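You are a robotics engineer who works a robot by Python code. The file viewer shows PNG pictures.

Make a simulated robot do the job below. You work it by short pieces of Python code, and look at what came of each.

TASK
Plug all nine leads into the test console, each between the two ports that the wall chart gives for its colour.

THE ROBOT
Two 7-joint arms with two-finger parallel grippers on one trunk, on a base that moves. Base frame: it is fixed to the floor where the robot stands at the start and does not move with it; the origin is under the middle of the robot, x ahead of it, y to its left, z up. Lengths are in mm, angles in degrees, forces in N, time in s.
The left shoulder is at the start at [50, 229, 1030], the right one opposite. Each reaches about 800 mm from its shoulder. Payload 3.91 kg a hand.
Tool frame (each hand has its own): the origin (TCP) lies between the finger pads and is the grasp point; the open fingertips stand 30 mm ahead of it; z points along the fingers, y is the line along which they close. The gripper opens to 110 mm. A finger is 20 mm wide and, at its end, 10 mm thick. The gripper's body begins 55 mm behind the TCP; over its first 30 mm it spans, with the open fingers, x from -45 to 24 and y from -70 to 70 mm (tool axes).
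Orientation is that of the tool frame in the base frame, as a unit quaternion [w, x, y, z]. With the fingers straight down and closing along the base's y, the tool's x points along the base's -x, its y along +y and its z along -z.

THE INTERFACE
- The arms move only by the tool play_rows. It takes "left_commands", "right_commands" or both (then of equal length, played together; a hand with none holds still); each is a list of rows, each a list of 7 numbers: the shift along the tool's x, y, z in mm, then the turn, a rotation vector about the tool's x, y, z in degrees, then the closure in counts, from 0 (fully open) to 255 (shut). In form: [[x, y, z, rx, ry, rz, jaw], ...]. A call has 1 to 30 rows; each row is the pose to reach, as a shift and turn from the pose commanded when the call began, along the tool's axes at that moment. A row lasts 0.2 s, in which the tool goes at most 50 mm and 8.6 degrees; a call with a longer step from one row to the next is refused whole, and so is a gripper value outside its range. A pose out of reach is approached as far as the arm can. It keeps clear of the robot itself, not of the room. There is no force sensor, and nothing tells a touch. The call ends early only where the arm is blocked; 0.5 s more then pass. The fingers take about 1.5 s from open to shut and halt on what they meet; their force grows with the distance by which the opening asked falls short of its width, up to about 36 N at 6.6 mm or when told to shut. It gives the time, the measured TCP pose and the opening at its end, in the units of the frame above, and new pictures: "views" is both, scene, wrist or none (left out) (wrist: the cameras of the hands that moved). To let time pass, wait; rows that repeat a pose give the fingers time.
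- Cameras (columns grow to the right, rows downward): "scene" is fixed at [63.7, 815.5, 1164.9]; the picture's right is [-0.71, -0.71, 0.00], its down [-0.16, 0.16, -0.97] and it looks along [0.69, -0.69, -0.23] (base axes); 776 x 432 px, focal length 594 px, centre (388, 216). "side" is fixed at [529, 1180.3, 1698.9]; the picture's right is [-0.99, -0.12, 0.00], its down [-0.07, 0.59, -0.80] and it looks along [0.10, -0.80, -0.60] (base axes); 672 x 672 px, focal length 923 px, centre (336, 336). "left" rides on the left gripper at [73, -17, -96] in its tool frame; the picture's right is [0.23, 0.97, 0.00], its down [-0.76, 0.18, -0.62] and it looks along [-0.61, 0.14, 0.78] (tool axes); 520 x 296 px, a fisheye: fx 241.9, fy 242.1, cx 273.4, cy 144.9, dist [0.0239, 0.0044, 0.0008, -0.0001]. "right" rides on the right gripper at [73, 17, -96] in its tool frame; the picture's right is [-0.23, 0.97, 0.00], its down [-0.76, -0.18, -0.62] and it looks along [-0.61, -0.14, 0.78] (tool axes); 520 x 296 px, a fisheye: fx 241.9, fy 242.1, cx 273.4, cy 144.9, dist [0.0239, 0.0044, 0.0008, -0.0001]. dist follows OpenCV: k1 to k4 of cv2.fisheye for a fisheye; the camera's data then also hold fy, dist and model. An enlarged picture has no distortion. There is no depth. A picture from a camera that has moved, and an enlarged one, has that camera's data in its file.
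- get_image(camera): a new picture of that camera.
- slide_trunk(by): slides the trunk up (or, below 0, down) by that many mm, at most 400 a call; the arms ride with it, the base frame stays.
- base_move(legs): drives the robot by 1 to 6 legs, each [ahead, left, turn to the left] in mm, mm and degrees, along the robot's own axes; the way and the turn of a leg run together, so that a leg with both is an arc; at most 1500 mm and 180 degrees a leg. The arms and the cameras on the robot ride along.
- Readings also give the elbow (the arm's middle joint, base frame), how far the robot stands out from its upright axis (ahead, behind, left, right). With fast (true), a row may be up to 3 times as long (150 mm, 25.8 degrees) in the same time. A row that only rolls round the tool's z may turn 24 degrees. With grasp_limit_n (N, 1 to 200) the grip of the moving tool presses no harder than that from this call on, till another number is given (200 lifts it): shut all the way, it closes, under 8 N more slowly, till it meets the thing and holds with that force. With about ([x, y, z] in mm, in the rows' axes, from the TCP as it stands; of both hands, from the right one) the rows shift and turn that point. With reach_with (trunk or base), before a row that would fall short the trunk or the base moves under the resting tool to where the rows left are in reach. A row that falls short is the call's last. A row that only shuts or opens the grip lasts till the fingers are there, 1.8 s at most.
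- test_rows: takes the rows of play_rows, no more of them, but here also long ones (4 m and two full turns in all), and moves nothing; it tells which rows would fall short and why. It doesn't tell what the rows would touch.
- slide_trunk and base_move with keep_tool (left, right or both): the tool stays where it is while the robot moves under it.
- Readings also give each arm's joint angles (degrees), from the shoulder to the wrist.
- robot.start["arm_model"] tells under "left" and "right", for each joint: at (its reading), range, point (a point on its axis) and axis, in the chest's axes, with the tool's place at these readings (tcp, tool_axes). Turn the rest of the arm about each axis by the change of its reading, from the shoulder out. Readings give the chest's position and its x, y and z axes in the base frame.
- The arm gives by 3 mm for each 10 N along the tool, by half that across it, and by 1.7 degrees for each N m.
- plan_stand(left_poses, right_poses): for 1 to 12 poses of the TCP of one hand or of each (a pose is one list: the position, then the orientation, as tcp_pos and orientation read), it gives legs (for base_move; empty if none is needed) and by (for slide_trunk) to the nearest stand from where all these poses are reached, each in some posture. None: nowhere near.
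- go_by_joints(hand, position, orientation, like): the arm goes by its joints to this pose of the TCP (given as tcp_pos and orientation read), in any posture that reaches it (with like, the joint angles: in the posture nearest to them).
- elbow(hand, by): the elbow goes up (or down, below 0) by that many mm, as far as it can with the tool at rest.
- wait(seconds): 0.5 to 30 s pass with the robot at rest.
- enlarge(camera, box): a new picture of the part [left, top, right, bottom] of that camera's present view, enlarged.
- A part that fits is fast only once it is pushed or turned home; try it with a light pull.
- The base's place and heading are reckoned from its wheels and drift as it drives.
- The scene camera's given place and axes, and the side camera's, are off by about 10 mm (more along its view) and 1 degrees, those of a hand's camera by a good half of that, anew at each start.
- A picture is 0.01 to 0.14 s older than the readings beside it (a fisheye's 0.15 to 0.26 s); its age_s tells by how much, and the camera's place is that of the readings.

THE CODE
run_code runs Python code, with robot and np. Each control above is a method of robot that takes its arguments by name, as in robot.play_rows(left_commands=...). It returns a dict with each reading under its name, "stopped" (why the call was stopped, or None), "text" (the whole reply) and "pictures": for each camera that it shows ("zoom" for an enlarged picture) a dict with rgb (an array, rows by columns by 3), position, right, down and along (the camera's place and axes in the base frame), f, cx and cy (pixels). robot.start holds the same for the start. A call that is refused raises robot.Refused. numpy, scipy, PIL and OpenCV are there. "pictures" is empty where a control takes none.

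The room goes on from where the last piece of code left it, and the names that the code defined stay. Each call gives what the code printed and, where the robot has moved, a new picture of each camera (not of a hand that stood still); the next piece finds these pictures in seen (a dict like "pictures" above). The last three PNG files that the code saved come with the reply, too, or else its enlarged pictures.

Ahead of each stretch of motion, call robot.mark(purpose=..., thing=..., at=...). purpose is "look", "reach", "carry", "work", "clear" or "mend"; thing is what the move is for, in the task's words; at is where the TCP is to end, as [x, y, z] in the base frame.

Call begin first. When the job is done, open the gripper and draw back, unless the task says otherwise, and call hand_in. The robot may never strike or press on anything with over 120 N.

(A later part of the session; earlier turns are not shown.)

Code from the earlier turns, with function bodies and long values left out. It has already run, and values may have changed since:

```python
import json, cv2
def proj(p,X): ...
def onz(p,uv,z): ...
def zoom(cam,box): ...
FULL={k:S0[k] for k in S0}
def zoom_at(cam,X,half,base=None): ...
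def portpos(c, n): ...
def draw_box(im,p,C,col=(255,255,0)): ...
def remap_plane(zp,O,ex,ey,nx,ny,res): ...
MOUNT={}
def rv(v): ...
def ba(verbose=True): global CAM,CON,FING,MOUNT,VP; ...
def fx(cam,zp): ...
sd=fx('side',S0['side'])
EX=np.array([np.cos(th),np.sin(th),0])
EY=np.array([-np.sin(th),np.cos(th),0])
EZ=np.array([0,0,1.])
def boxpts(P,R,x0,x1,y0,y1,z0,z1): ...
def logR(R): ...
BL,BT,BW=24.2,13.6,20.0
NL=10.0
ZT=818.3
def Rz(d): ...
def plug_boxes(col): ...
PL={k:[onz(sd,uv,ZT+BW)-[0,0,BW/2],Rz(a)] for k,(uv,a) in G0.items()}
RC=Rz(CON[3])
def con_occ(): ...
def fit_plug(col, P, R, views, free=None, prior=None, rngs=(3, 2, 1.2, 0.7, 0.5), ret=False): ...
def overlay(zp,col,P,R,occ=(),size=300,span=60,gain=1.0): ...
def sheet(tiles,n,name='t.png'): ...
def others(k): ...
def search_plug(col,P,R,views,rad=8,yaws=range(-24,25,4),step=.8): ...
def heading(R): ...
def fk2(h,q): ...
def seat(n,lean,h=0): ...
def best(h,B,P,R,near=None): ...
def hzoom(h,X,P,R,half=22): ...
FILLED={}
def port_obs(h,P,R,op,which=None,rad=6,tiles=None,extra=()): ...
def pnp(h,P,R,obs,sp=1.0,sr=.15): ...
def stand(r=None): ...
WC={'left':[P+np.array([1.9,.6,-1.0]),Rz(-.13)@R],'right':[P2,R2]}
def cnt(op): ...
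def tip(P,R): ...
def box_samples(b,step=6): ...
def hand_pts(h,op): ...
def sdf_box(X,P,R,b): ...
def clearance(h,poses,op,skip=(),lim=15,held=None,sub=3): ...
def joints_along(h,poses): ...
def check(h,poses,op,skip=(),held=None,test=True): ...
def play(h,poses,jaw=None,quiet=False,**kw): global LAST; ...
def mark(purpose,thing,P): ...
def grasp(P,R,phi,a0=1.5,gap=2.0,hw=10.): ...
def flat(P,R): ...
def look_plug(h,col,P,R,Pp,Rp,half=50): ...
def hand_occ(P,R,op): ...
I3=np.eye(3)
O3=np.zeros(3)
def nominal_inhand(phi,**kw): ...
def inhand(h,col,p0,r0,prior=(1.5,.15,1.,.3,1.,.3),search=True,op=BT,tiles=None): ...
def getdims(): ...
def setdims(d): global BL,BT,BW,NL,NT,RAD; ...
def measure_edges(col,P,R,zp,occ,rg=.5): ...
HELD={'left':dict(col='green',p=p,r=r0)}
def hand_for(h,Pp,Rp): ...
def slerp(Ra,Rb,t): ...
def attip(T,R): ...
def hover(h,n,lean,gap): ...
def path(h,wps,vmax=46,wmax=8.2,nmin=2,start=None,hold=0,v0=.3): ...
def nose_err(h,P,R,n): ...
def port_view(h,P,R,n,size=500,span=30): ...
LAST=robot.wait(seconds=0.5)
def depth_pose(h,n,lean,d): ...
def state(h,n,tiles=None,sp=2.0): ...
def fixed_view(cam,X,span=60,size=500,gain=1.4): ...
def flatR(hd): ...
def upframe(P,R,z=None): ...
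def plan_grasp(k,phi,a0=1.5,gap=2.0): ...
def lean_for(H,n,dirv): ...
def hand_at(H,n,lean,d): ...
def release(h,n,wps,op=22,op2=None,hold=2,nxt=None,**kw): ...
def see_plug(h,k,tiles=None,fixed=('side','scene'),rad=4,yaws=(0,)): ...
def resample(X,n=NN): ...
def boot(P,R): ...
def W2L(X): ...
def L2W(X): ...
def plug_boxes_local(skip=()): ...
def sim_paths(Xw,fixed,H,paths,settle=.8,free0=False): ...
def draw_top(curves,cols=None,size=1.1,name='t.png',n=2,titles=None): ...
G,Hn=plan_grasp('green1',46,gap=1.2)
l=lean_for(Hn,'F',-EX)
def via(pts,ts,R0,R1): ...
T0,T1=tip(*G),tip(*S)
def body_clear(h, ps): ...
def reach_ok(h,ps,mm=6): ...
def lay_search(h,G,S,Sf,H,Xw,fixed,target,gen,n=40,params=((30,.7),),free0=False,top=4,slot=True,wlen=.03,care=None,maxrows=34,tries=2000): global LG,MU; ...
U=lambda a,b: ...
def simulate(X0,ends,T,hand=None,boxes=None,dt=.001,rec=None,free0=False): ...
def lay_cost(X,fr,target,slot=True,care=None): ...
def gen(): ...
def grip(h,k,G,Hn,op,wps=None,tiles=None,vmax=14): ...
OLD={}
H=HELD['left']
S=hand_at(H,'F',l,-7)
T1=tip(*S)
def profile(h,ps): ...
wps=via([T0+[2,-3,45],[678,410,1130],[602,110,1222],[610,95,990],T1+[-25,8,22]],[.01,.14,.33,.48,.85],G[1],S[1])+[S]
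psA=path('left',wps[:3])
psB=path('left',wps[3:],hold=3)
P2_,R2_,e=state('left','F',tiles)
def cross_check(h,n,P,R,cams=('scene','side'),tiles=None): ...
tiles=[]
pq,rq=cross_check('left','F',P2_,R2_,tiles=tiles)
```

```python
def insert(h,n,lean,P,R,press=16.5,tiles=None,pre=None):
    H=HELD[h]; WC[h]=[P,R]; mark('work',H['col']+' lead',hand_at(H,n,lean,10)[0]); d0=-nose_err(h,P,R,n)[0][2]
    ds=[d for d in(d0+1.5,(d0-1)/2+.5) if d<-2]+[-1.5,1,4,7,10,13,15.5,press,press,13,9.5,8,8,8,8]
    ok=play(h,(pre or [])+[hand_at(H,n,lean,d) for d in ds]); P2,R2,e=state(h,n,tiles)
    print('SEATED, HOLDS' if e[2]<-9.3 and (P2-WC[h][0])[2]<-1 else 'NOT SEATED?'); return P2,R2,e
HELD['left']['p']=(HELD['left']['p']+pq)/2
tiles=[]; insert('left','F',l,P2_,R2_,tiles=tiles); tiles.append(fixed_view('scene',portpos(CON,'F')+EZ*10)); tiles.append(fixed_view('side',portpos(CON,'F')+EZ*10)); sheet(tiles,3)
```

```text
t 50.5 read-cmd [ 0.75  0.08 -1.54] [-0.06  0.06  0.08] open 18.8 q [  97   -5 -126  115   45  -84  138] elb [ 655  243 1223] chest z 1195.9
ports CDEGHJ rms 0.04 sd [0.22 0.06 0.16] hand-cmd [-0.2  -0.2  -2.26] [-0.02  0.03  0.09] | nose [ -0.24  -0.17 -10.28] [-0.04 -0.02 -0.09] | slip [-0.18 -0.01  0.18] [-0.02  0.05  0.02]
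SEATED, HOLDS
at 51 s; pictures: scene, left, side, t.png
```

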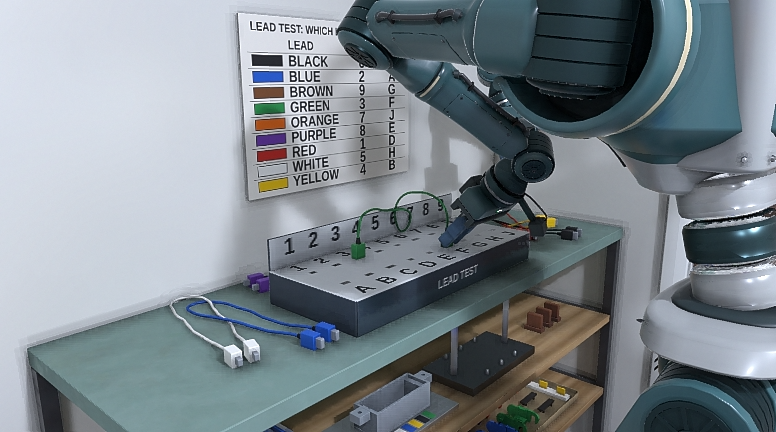

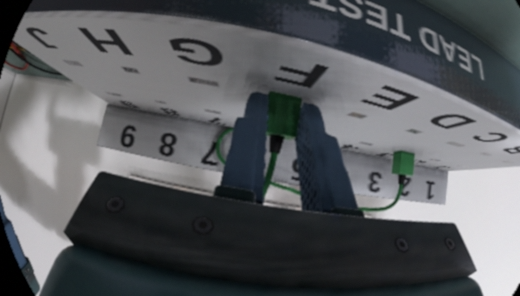

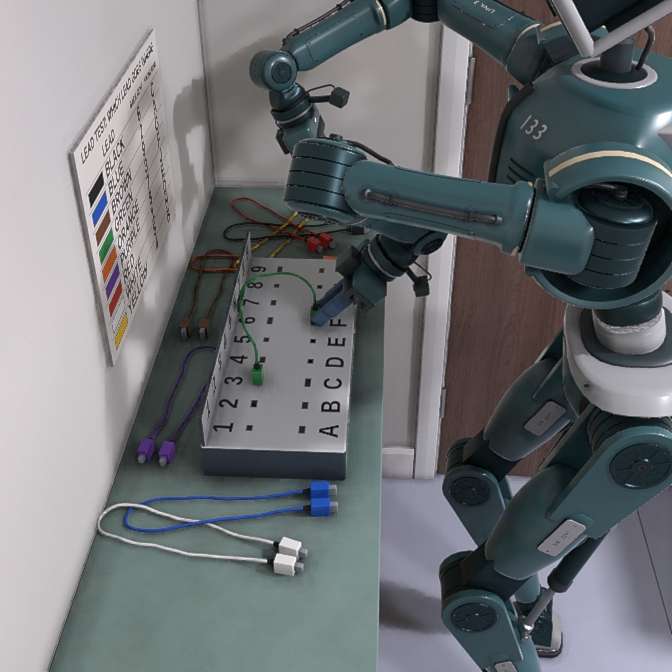

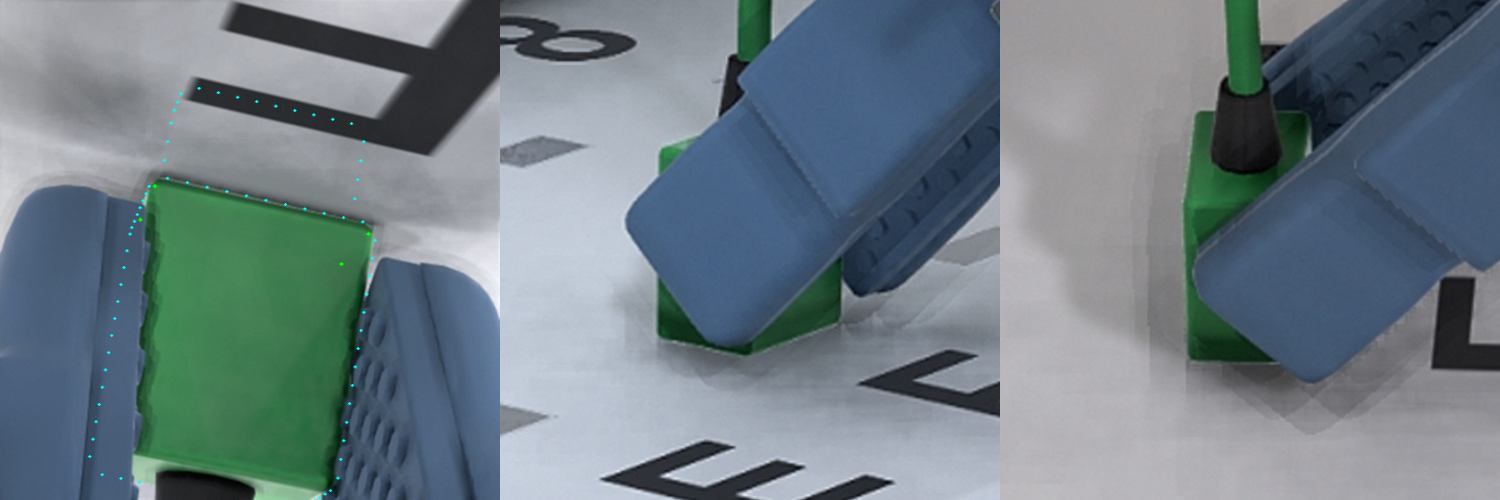

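```python
ims=[]
for y in(0,-100,-280,-400):
    for x,z in((126,50),(248,ZT-CON[2])):
        X=L2W([x,y,z]); zp=fx('side',zoom_at('side',X,56,sd)); im=remap_plane(zp,X-EX*15+EY*10,EX,-EY,300,200,.1)
        im=np.clip(im*1.4,0,255).astype(np.uint8)
        for i in range(0,301,50): cv2.line(im,(i,0),(i,12),(255,0,0),1); cv2.putText(im,str(x-15+i//10),(i+2,24),0,.4,(255,0,0),1)
        ims.append(im)
sheet(ims,4,'a.png')
# sign corners and chart corners from sharp pictures
tiles=[]
for X in(L2W([125,38,50]),L2W([243,-14,85]),L2W([125,-431,50])):
    for c in('side','scene'): tiles.append(fixed_view(c,X,30,300,1.2))
sheet(tiles,6,'b.png')
P,R=WC['right']; ims=[]
for c in('side','scene'):
    zp=fx(c,zoom_at(c,P-R[:,2]*75,56,fx(c,FULL[c]))); im=np.clip(zp['rgb']*1.5,0,255).astype(np.uint8); draw_box(im,zp,boxpts(P,R,-23,23,-55,55,-76,-55)); ims.append(im[:432,:672])
P,R=hand_at(HELD['left'],'F',l,10.2)
for c in('side','scene'):
    zp=fx(c,zoom_at(c,P-R[:,2]*75,56,fx(c,FULL[c]))); im=np.clip(zp['rgb']*1.5,0,255).astype(np.uint8); draw_box(im,zp,boxpts(P,R,-23,23,-55,55,-76,-55)); ims.append(im[120:552] if c=='side' else im[:,50:722])
sheet(ims[2:],2,'c.png')
```

```text
at 51 s; pictures: a.png, b.png, c.png
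```

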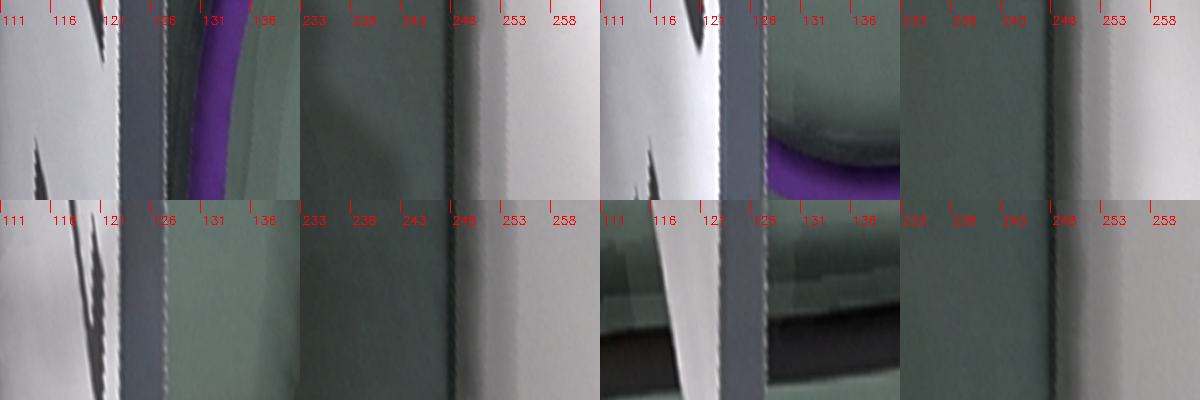

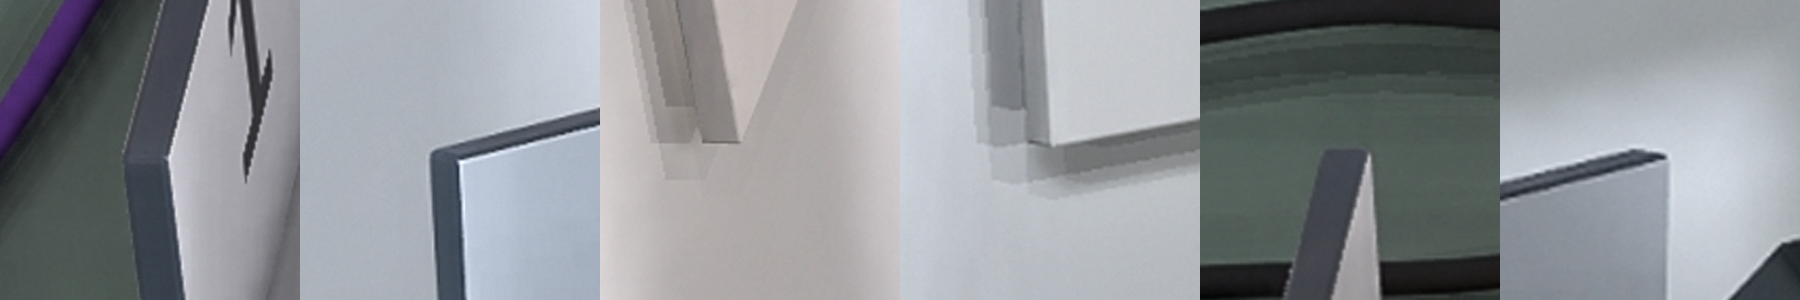

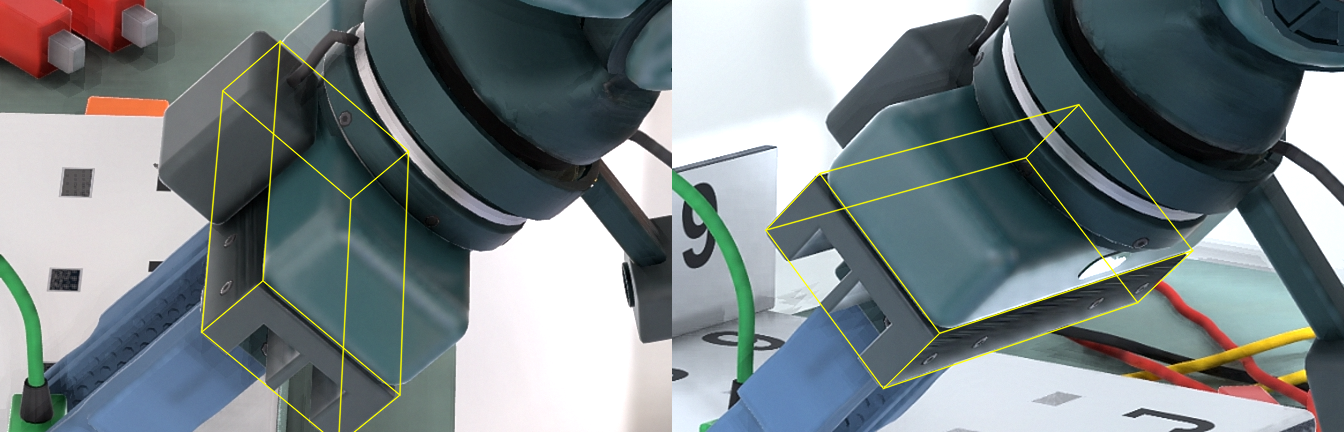

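```python
SIGNB=127.5; WALL=248.3
def wrist_frame(h,q,B=None):
    B=B or stand(); s=1 if h=='left' else -1
    Re=rv([0,-q[0],0])@rv([s*q[1],0,0])@rv([0,0,s*q[2]])@rv([0,-q[3],0])@rv([0,0,s*q[4]]); P,R,E,W=fk2(h,q)
    return Rz(B[2])@W+[B[0],B[1],B[3]],Rz(B[2])@Re
ims=[]
for h in('left','right'):
    W_,Rw=wrist_frame(h,LAST[h+'_joint angles'])
    for c in('side','scene'):
        if (h,c)==('right','scene'): continue
        zp=fx(c,zoom_at(c,W_,70,fx(c,FULL[c]))); im=np.clip(zp['rgb']*1.7,0,255).astype(np.uint8); a=np.radians(np.arange(0,361,10))
        for y,col in((-40,(255,255,0)),(0,(0,255,0)),(40,(255,0,255))):
            uv=proj(zp,W_+np.stack([36*np.cos(a),y+0*a,36*np.sin(a)],1)@Rw.T); cv2.polylines(im,[uv.astype(np.int32)],False,col,1,cv2.LINE_AA)
        cc_=proj(zp,W_)[0]; ims.append(cv2.getRectSubPix(im,(500,430),(float(cc_[0]),float(cc_[1]))))
sheet(ims,3)
```

```text
at 51 s; pictures: t.png
```

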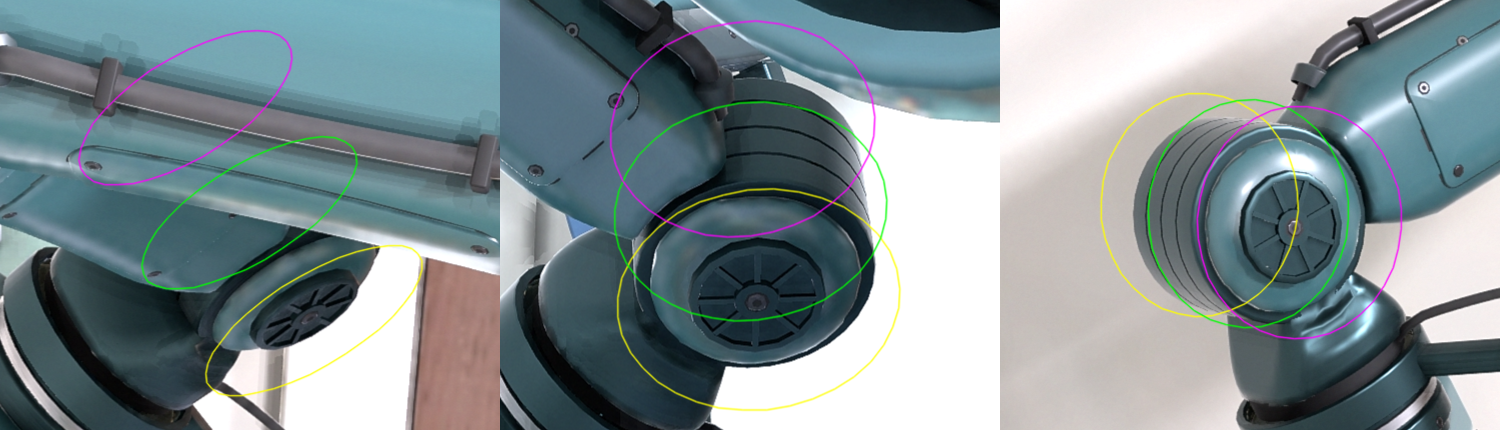

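```python
def obstacles(skip=()):
    O={'table':(CON[:3],RC,(-105,260,-800,335,-100,ZT-CON[2])),'console':(CON[:3],RC,(-60,130,-431,38,-56,0)),'sign':(CON[:3],RC,(123,SIGNB,-431,38,0,50)),
       'wall':(CON[:3],RC,(WALL,400,-1000,1000,-500,900)),'chart':(CON[:3],RC,(244,300,-431,-14,85,390)),'sidewall':(CON[:3],RC,(-900,400,-1000,-790,-500,900))}
    for n in FILLED:
        if n not in skip: O['plug'+n]=(*seat(n,1),(-BL/2-9,BL/2,-BT/2,BT/2,-10,10))
    for k in PL:
        if k not in skip: O[k]=(*PL[k],(-BL/2,BL/2,-BT/2,BT/2,-10,10)); O[k+'n']=(*PL[k],plug_boxes(k[:-1])[1])
    return O
def clearance(h,poses,op,skip=(),lim=15,held=None,sub=3):
    D=hand_pts(h,op); O=obstacles(skip); out={}
    if held is not None: D['plug']=held[0]+box_samples((-BL/2,BL/2+NL,-BT/2,BT/2,-10,10),4)@held[1].T
    PS=[]
    for (a,b) in zip([poses[0]]+poses[:-1],poses):
        for t in np.arange(1,sub+1)/sub: PS.append((a[0]+(b[0]-a[0])*t,slerp(a[1],b[1],t)))
    for i,(P,R) in enumerate(PS):
        for part,X in list(D.items())+[('wrist',None)]:
            Xw=P+X@R.T if X is not None else (P-190*R[:,2])[None]
            for nm,ob in O.items():
                if np.linalg.norm(ob[0]-P)>260 and nm not in('table','console','sign','wall','chart','sidewall'): continue
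                d=sdf_box(Xw,*ob).min()-(46 if X is None else 0)
                if d<lim and d<out.get((part,nm),(1e9,))[0]: out[(part,nm)]=(round(float(d),1),i//sub)
    return out
def refit(k,cams=('side','scene'),hands=(),rad=5,yaws=range(-8,9,4),tiles=None,span=70):
    col=k[:-1]; P,R=PL[k]; occ=others(k)+con_occ()+sum([hand_occ(*WC[h],LAST[h+'_opening']) for h in WC],[])
    V=[(fx(c,zoom_at(c,P,56,fx(c,FULL[c]))),occ) for c in cams]+[(hzoom(h,P,*WC[h],max(22,242*30/np.linalg.norm(P-WC[h][0]+96*WC[h][1][:,2]-73*WC[h][1][:,0]))),occ) for h in hands]
    p,r,s=search_plug(col,P,R,V,rad=rad,yaws=yaws,step=.6); isflat=abs(r[2,1])>.7
    p,r,inf=fit_plug(col,p,r,V,prior=[3,.6,3,1.5,4,2] if isflat else [3,3,.6,1.5,2,4],rngs=(1,.7,.5))
    print(k,p,W2L(p),'moved',p-P,'hd %.1f'%heading(r),'zrow',r[2],'score %.2f rms %.2f n %d'%(s,inf['rms'],inf['n'])); PL[k]=[p,r]
    if tiles is not None: tiles+=[overlay(v[0],col,p,r,occ,350,span=span,gain=110/max(60,np.median(v[0]['rgb']))) for v in V]
tiles=[]; refit('purple1',tiles=tiles); refit('purple2',tiles=tiles); sheet(tiles,4)
def slot_grasp(k,x,phi,roll=.6,yaw=0):
    P,R=PL[k]; c=W2L(P); F=RC@Rz(90+yaw); G=grasp(L2W([x,c[1],ZT+10-CON[2]]),F,phi); G=attip(tip(*G),rv(EY*roll)@G[1])
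    g0=grasp(O3,I3,phi); return G,dict(col=k[:-1],p=-g0[1].T@g0[0],r=g0[1].T,w=BT,phi=phi)
G,Hn=slot_grasp('purple2',184.8,41); print(clearance('left',[G],19.6,('purple2',)),best('left',stand(),*G))
P,R=WC['left']; pre=(G[0]+EZ*57-EX*5,G[1])
wps=[(P-R[:,2]*22+EZ*14,R),attip(L2W([-25,-170,115]),slerp(R,G[1],.3)),attip(L2W([70,-30,125]),slerp(R,G[1],.85)),attip(tip(*pre)-EX*22+EZ*32,G[1]),pre]
FILLED['F']='green'; ps=path('left',wps,hold=3); profile('left',ps); check('left',ps,26,('F',))
print(clearance('left',[pre,(G[0]+EZ*50,G[1]),G],19.6,('purple2',),sub=10))
```

```text
purple1 [902.1  297.6  828.35] [215.     1.47 -45.54] moved [ 0.08 -0.04 -0.03] hd 87.0 zrow [0.02 0.01 1.  ] score 0.75 rms 0.13 n 212
purple2 [872.01 299.54 828.52] [185.1    5.38 -45.37] moved [ 0.08 -0.01 -0.08] hd 86.9 zrow [0.01 0.01 1.  ] score 0.78 rms 0.12 n 210
{('finger', 'table'): (1.8, 0), ('finger', 'purple1'): (2.0, 0), ('finger', 'purple1n'): (8.6, 0), ('rail', 'console'): (2.6, 0), ('rail', 'sign'): (2.8, 0), ('rail', 'wall'): (7.3, 0), ('wrist', 'chart'): (11.5, 0)} (np.float64(24.029908639210035), array([  80.04,    4.98, -121.57,   42.03,   78.13,  -90.22,  -43.29]), array([ 654.74,  295.22, 1131.9 ]))
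22/32 21/22 18/30 16/41 15/54 16/67 17/79 19/96 22/116 26/139 28/164 26/191 24/220 22/243 19/271 18/302 19/331 20/349 21/357 21/360 21/360 21/360 21/360
23 rows; ik: min margin 16, max step 12, end [  90    8 -125   54   85  -93  -40], none at []
  clear: {('finger', 'sign'): (0.8, 16), ('rail', 'chart'): (8.0, 22), ('rail', 'sign'): (9.6, 19), ('rail', 'wall'): (12.3, 22)}
  test: every row is in reach
{('rail', 'sign'): (2.8, 2), ('rail', 'wall'): (7.3, 2), ('rail', 'chart'): (3.0, 2), ('wrist', 'chart'): (11.5, 2), ('finger', 'purple1'): (2.0, 2), ('finger', 'purple1n'): (8.6, 2), ('finger', 'table'): (1.8, 2), ('rail', 'console'): (2.6, 2)}
at 51 s; pictures: scene, side, t.png
```

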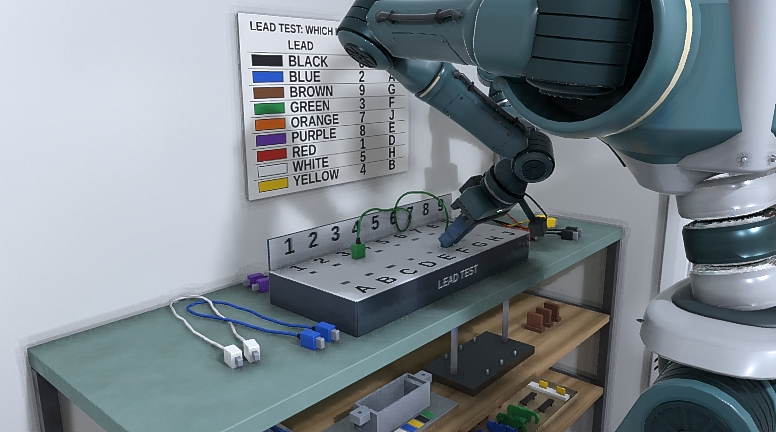

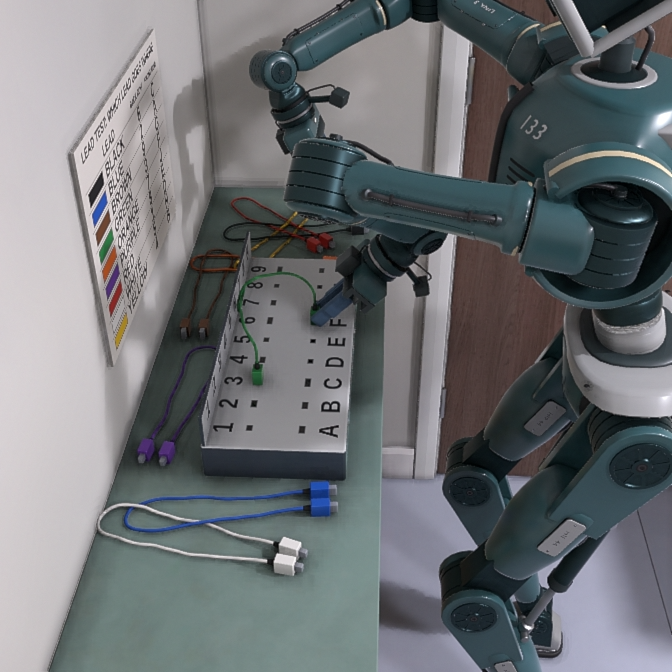

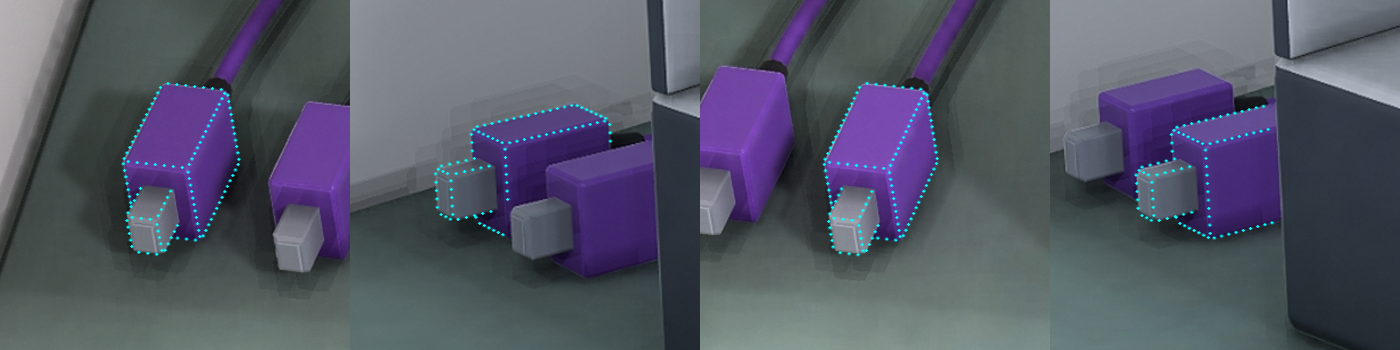

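```python
wps=[(P-R[:,2]*20+EZ*18,R),attip(L2W([-22,-170,118]),slerp(R,G[1],.3)),attip(L2W([70,-25,128]),slerp(R,G[1],.85)),attip(L2W([165,6,85]),G[1]),pre]
ps=path('left',wps,hold=3); check('left',ps,26,('F',),test=False)
release('left','F',wps,op=27,op2=19.6,hold=3,nxt=('reach','purple lead',G[0]))
tiles=[]; p,r=see_plug('left','purple2',tiles,rad=7); p1,r1=see_plug('left','purple1',tiles,rad=7)
P,R=WC['left']; ob=port_obs('left',P,R,19.6); print([n for n,_ in ob])
if len(ob): P2_,R2_,inf=pnp('left',P,R,ob,2,.25); print(inf)
sheet(tiles,2)
```

```text
24 rows; ik: min margin 16, max step 13, end [  91    7 -129   54   88  -91  -40], none at []
  clear: {('rail', 'chart'): (8.0, 23), ('rail', 'wall'): (12.3, 23), ('rail', 'sign'): (9.6, 20)}
t 56.1 read-cmd [-0.5  -0.92  0.47] [0.35 0.11 0.02] open 19.8 q [  91    7 -128   53   87  -92  -40] elb [ 660  311 1190] chest z 1194.1
purple2 seen-known [-0.8  -0.23 -0.1 ] yaw -0.2 score 0.96 rms 0.07 n 35
purple1 seen-known [-6.07 -6.66 -0.  ] yaw -0.7 score 0.00 rms 0.06 n 12
['1', 'A', 'B', 'C']
{'x': array([ 0.7 ,  0.12, -0.71,  0.26,  0.14,  0.05]), 'sd': array([0.13, 0.21, 0.49, 0.08, 0.12, 0.06]), 'rms': 0.01294815126475376}
at 56 s; pictures: scene, left, side, t.png
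```

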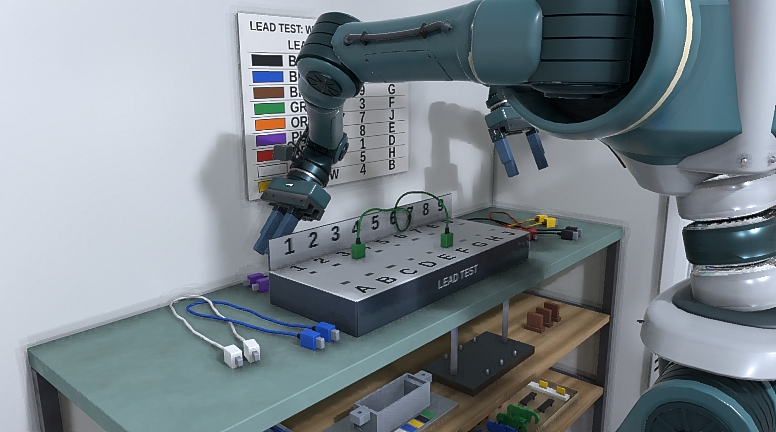

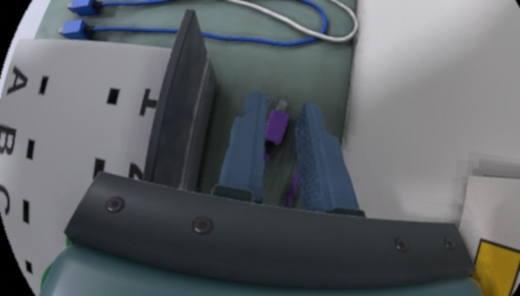

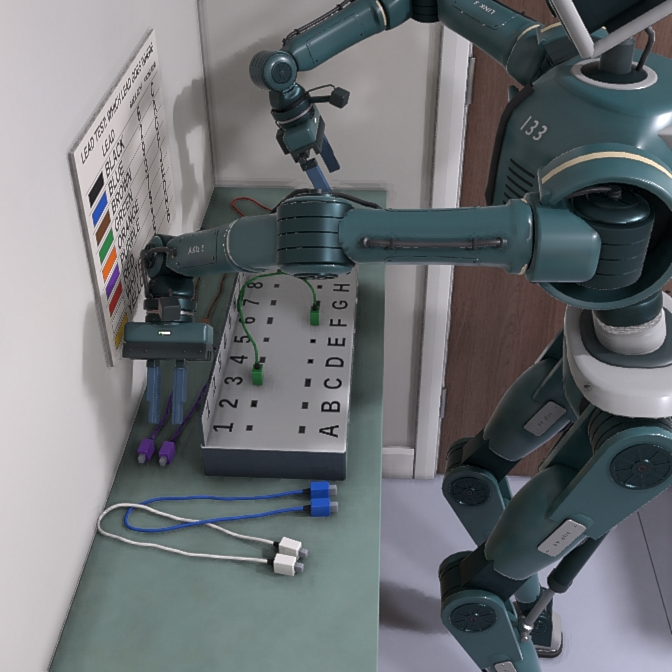

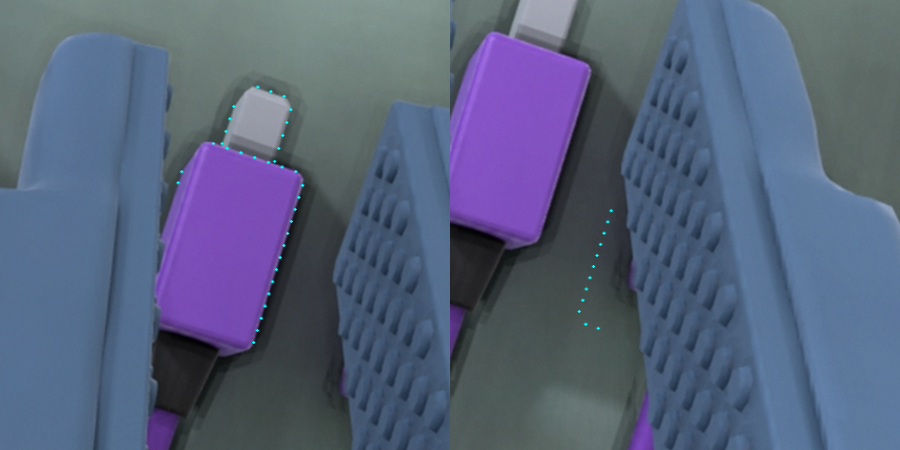

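```python
WC['left']=[P2_,R2_]
ps=[(G[0]+EZ*56-EX*2,G[1]),(G[0]+EZ*53,G[1]),(G[0]+EZ*48,G[1])]+[(G[0]+EZ*z,G[1]) for z in(39,28,18,10,4,1,0)]
def grip_rows(h,k,ps,Hn,op,tiles=None,pr=None):
    mark('reach',k[:-1]+' lead',ps[-1][0])
    if not play(h,ps+[ps[-1]],[cnt(op)]*len(ps)+[255]): return
    H=dict(Hn); isflat=H['w']>17
    pr=pr or((1.5,.6,.15,.3,.3,.7) if isflat else (1.5,.15,.6,.3,.7,.3))
    p,r,inf,zp=inhand(h,H['col'],H['p'],H['r'],prior=pr,op=H['w'],tiles=tiles)
    print('in hand: off',H['r'].T@(p-H['p']),np.degrees(logR(H['r'].T@r)),'sd',inf['sd'],'rms %.2f n %d'%(inf['rms'],inf['n']))
    H['p'],H['r'],H['prior']=p,r,pr; HELD[h]=H; OLD[k]=PL.pop(k)
tiles=[]; grip_rows('left','purple2',ps,Hn,19.6,tiles)
P,R=WC['left']; ob=port_obs('left',P,R,14); print([n for n,_ in ob])
if len(ob): P2_,R2_,inf=pnp('left',P,R,ob,2,.25); print(inf)
tiles.append(fixed_view('side',L2W([186,-20,0]),170,500,1.3)); sheet(tiles,2)
```

```text
t 58.8 read-cmd [-0.01 -1.17  1.37] [-0.05 -0.36 -0.1 ] open 12.8 q [  82    4 -125   43   82  -89  -43] elb [ 652  294 1139] chest z 1193.9
in hand: off [-0.37  0.02 -0.12] [-0.    0.35 -0.01] sd [0.18 0.1  0.5  0.28 0.58 0.25] rms 0.07 n 30
[]
at 59 s; pictures: scene, left, side, t.png
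```

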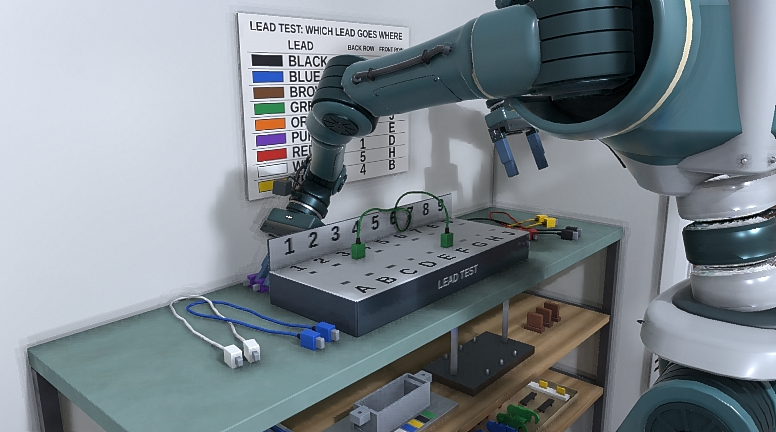

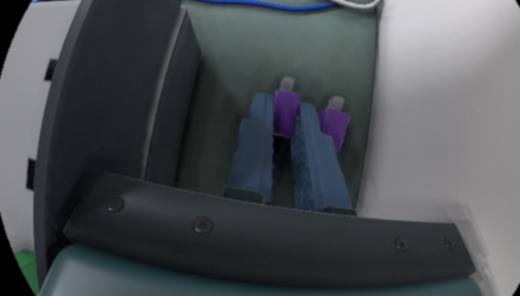

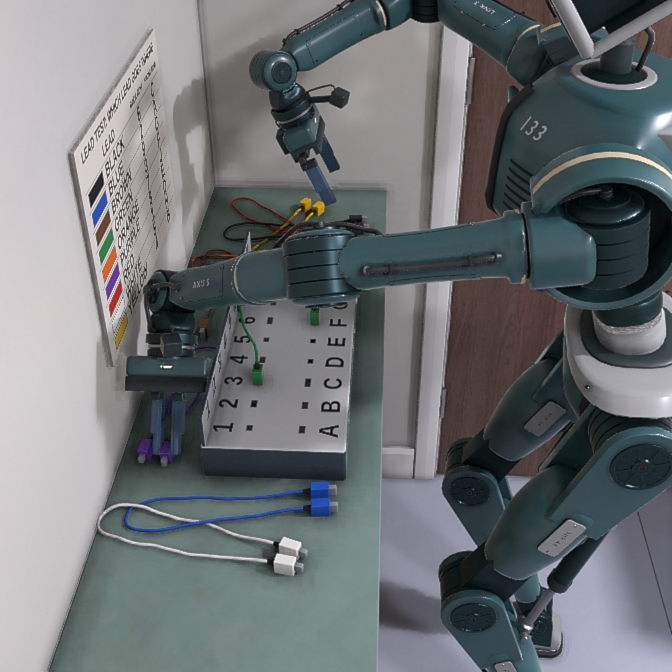

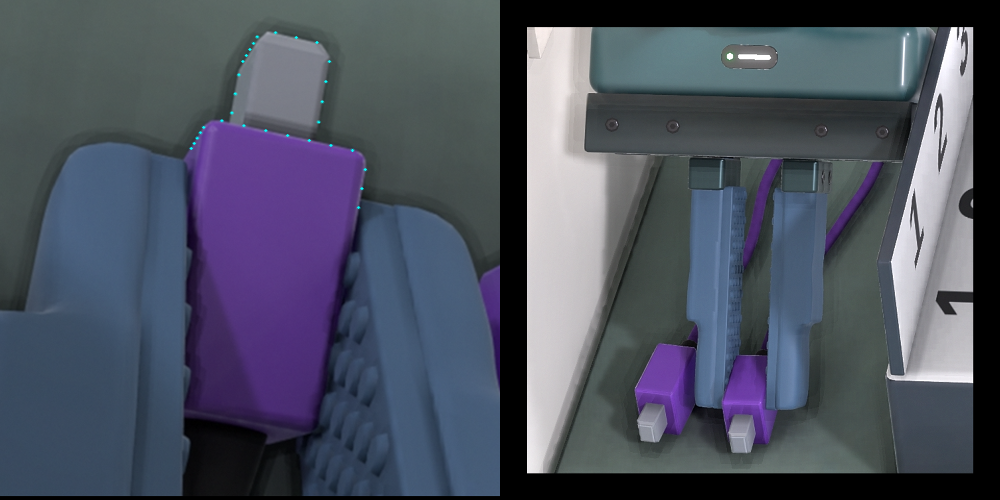

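```python
H=HELD['left']; l=lean_for(H,'E',EY); S=hand_at(H,'E',l,-7); P,R=WC['left']; T1=tip(*S)
lift=[(P+EZ*z,R) for z in(4,12,24,38,52)]
wps=[attip(tip(P,R)+EZ*100-EX*14,R),attip(L2W([110,0,105]),slerp(R,S[1],.12)),attip(L2W([10,-90,95]),slerp(R,S[1],.65)),attip(T1+EZ*30+EY*18,slerp(R,S[1],.98)),S]
ps=lift+path('left',wps,start=lift[-1],hold=3); profile('left',ps); check('left',ps,14,held=(H['p'],H['r']))
```

```text
24/365 23/365 22/365 21/365 21/365 21/364 19/355 19/331 21/297 24/269 27/247 31/229 33/213 29/200 27/192 26/188 25/186 26/183 27/181 29/180 31/180 31/180 31/180 31/180 31/180
25 rows; ik: min margin 19, max step 13, end [  83   48 -110  112  107  -25  -42], none at []
  clear: {('finger', 'table'): (5.8, 0), ('finger', 'purple1'): (4.9, 0), ('finger', 'purple1n'): (11.7, 0), ('rail', 'console'): (6.6, 0), ('rail', 'sign'): (2.8, 0), ('rail', 'wall'): (7.3, 4), ('rail', 'chart'): (3.0, 4), ('plug', 'table'): (3.7, 0), ('wrist', 'chart'): (11.5, 4), ('plug', 'console'): (7.0, 21)}
  test: every row is in reach
at 59 s; pictures: scene, side
```

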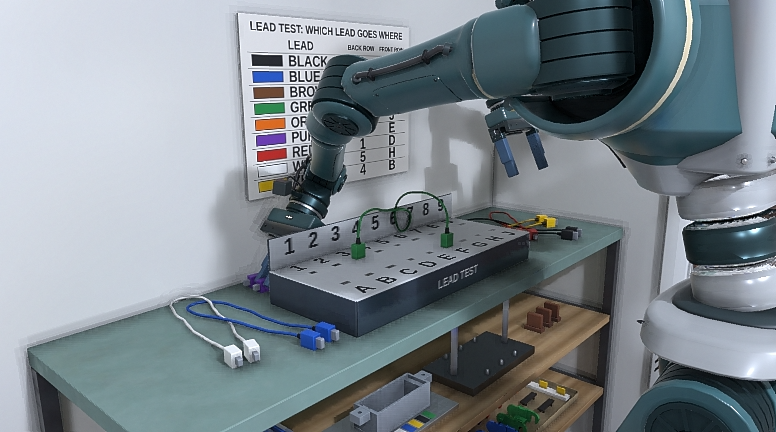

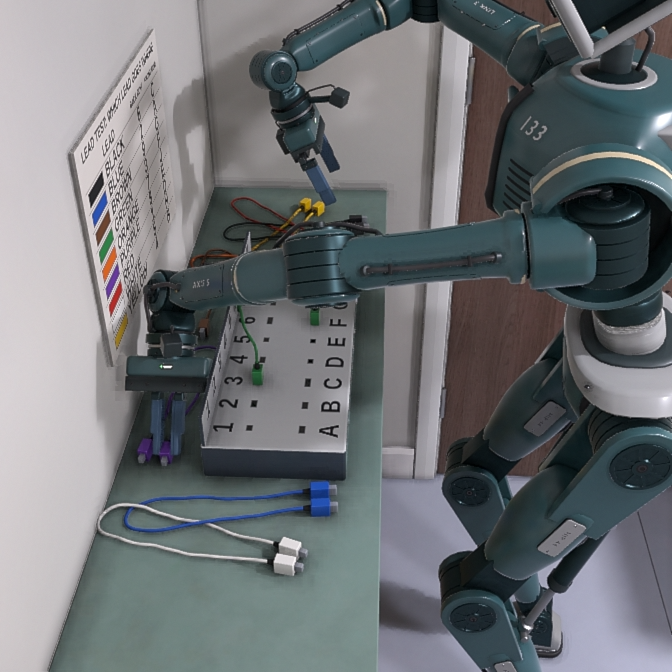

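```python
mark('carry','purple lead',S[0]); play('left',ps)
tiles=[]; P2_,R2_,e=state('left','E',tiles); tiles=[cv2.resize(tiles[0],(400,400))]; pq,rq=cross_check('left','E',P2_,R2_,cams=('scene',),tiles=tiles); sheet(tiles,3)
```

```text
t 63.9 read-cmd [-0.24 -0.28  0.13] [ 0.05 -0.06 -0.12] open 12.8 q [ 74  49 -99 112 100 -31 -39] elb [ 558  508 1131] chest z 1194.7
ports 456D rms 0.03 sd [0.08 0.13 0.1 ] hand-cmd [-0.6   1.54 -0.87] [ 0.07 -0.13  0.01] | nose [-0.4   1.62  6.1 ] [ 0.13  0.06 -0.01] | slip [-0.08  0.01 -0.05] [-0.02  0.   -0.08]
cross-check: nose [-0.39  1.4   6.36] shift [-0.01 -0.19  0.25] tilt [-0.06  0.09 -0.07] rms 0.12 n 73
at 64 s; pictures: scene, left, side, t.png
```

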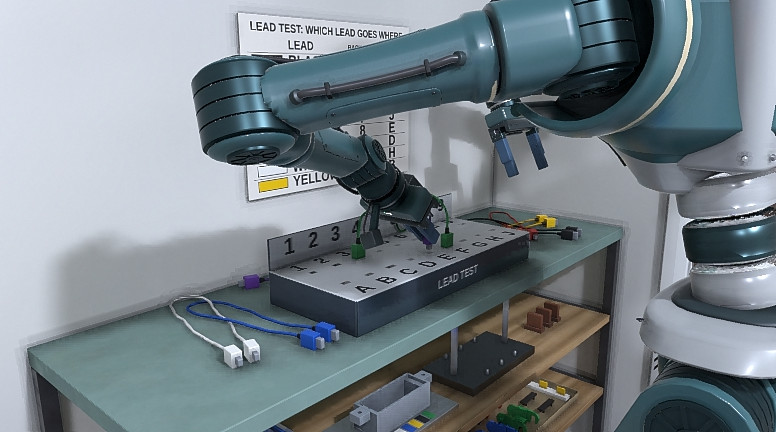

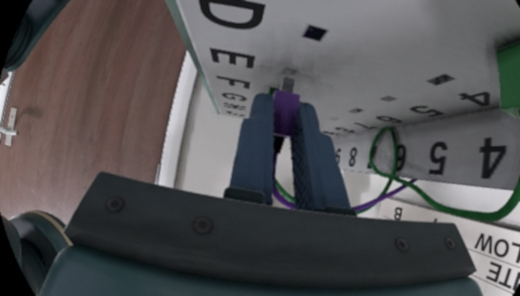

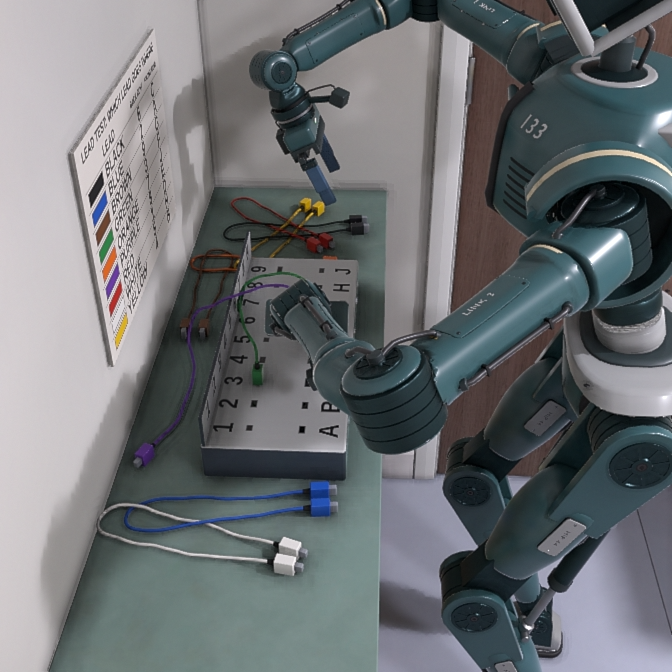

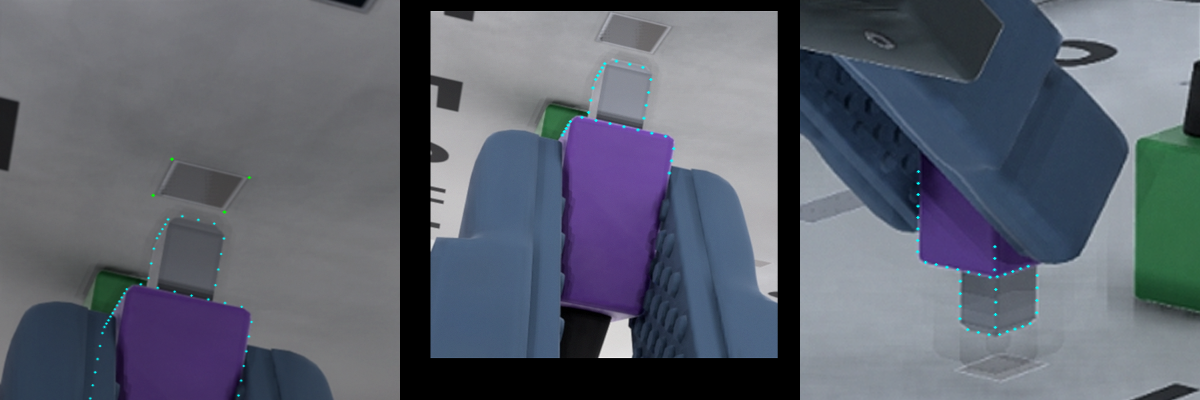

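```python
HELD['left']['p']=(HELD['left']['p']+pq)/2
tiles=[]; insert('left','E',l,P2_,R2_,tiles=tiles); tiles=[cv2.resize(tiles[0],(350,350)),fixed_view('scene',portpos(CON,'E')+EZ*10,60,350)]
X=onz(sd,(146,450),ZT+20)-EZ*10; PL['purple1']=[X,Rz(72)]; refit('purple1',rad=9,yaws=range(-20,21,4),tiles=tiles); sheet(tiles,4)
```

```text
t 67.4 read-cmd [ 0.52 -1.57  0.23] [ 0.39  0.11 -0.17] open 12.8 q [  73   48 -101  111  100  -30  -39] elb [ 562  503 1126] chest z 1193.6
ports 4D rms 0.00 sd [0.26 0.57 0.31] hand-cmd [ 0.06 -0.01 -1.48] [-0.01 -0.    0.01] | nose [ 0.06 -0.03 -9.48] [ 0.   -0.01 -0.01] | slip [-0.02  0.01 -0.06] [-0.01  0.04  0.03]
SEATED, HOLDS
purple1 [901.1  306.86 828.43] [214.61  10.78 -45.46] moved [ 3.25 -0.82  0.13] hd 72.2 zrow [0.   0.01 1.  ] score 0.77 rms 0.14 n 212
at 67 s; pictures: scene, left, side, t.png
```

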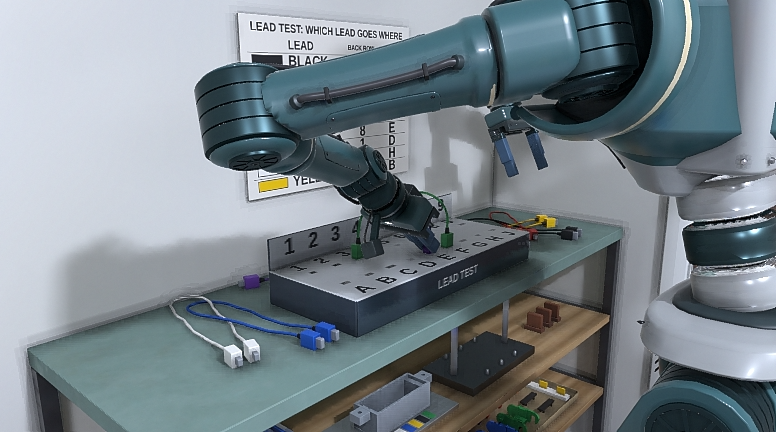

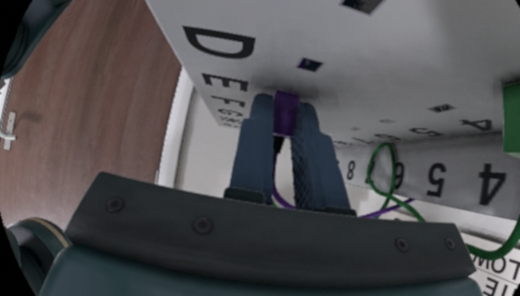

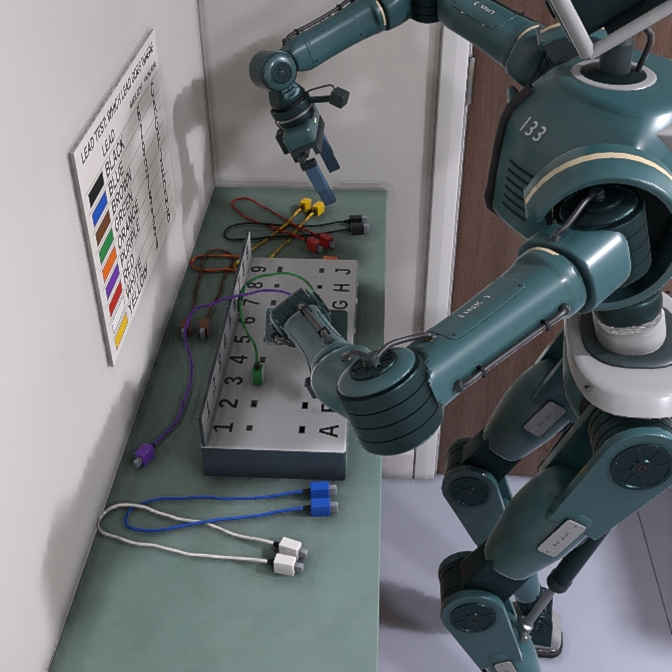

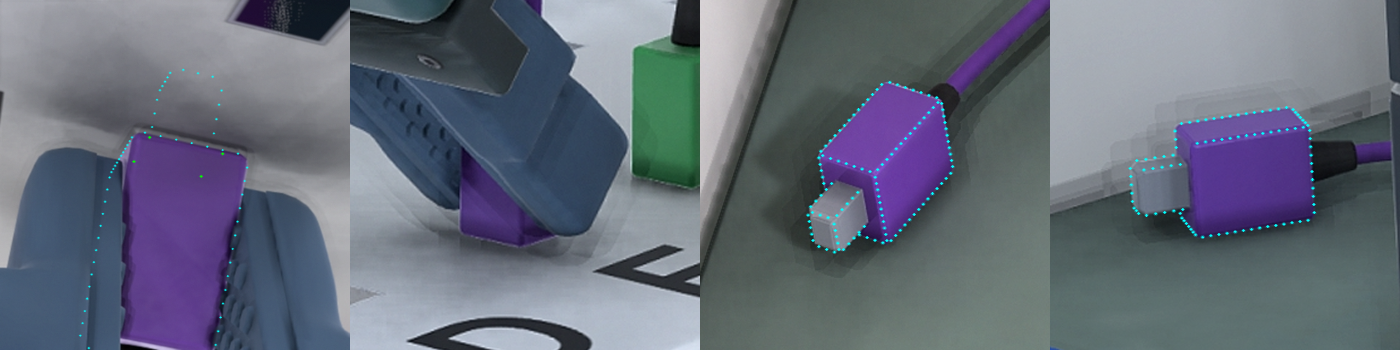

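```python
P,R=WC['left']; _=cross_check('left','E',P-EZ*1.8,R,cams=('scene',))
def slot_eval(h,k,x,yaw,roll,phi,a0=.5):
    P,R=PL[k]; c=W2L(P); F=RC@Rz(90+yaw); cen=P+F[:,1]*((x-c[0])/(F[:,1]@EX)); cen[2]=ZT+10
    G=grasp(cen,F,phi,a0); G=attip(tip(*G),rv(F[:,0]*roll)@G[1])
    C=boxpts(P,R,-12,12,-7,7,-10,10); op=2*(np.abs((C-tip(*G))@G[1][:,1]).max()+2.0)
    D=hand_pts(h,op); X=np.vstack([D['rail'],D['finger']]); Xw=G[0]+X@G[1].T; O=obstacles()
    m=min(sdf_box(Xw+EZ*z,*O[n]).min() for z in range(0,80,10) for n in('console','sign','wall','chart'))
    return m,op,G
res=[]
for yaw in(0,-3,-6,-10,-15,-21):
    for roll in(-2,0,2):
        b=max((slot_eval('left','purple1',x,yaw,roll,45)+(x,) for x in np.arange(184,216,1.5)),key=lambda r:r[0]); print(yaw,roll,'clear %.1f op %.0f x %.1f'%(b[0],b[1],b[3]),'ik %.0f'%best('left',stand(),*b[2])[0])
```

```text
cross-check: nose [-0.03 -0.26 -9.66] shift [-0.02 -0.25  0.14] tilt [0.01 0.02 0.02] rms 0.10 n 53
0 -2 clear 1.8 op 79 x 188.5 ik 23
0 0 clear 1.9 op 81 x 187.0 ik 21
0 2 clear -0.8 op 84 x 185.5 ik 18
-3 -2 clear 1.0 op 69 x 193.0 ik 24
-3 0 clear 1.1 op 74 x 190.0 ik 24
-3 2 clear 0.2 op 78 x 188.5 ik 22
-6 -2 clear -0.6 op 62 x 196.0 ik 25
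-6 0 clear -0.7 op 64 x 194.5 ik 25
-6 2 clear -0.3 op 71 x 191.5 ik 24
-10 -2 clear -2.0 op 49 x 202.0 ik 26
-10 0 clear -2.0 op 60 x 196.0 ik 25
-10 2 clear -2.1 op 70 x 191.5 ik 25
-15 -2 clear -2.2 op 38 x 206.5 ik 28
-15 0 clear -1.8 op 47 x 202.0 ik 27
-15 2 clear -2.1 op 53 x 199.0 ik 26
-21 -2 clear -2.2 op 33 x 208.0 ik 29
-21 0 clear -2.0 op 33 x 208.0 ik 28
-21 2 clear -2.1 op 59 x 196.0 ik 27
at 67 s; pictures: 439_zoom.png, 440_zoom.png
```

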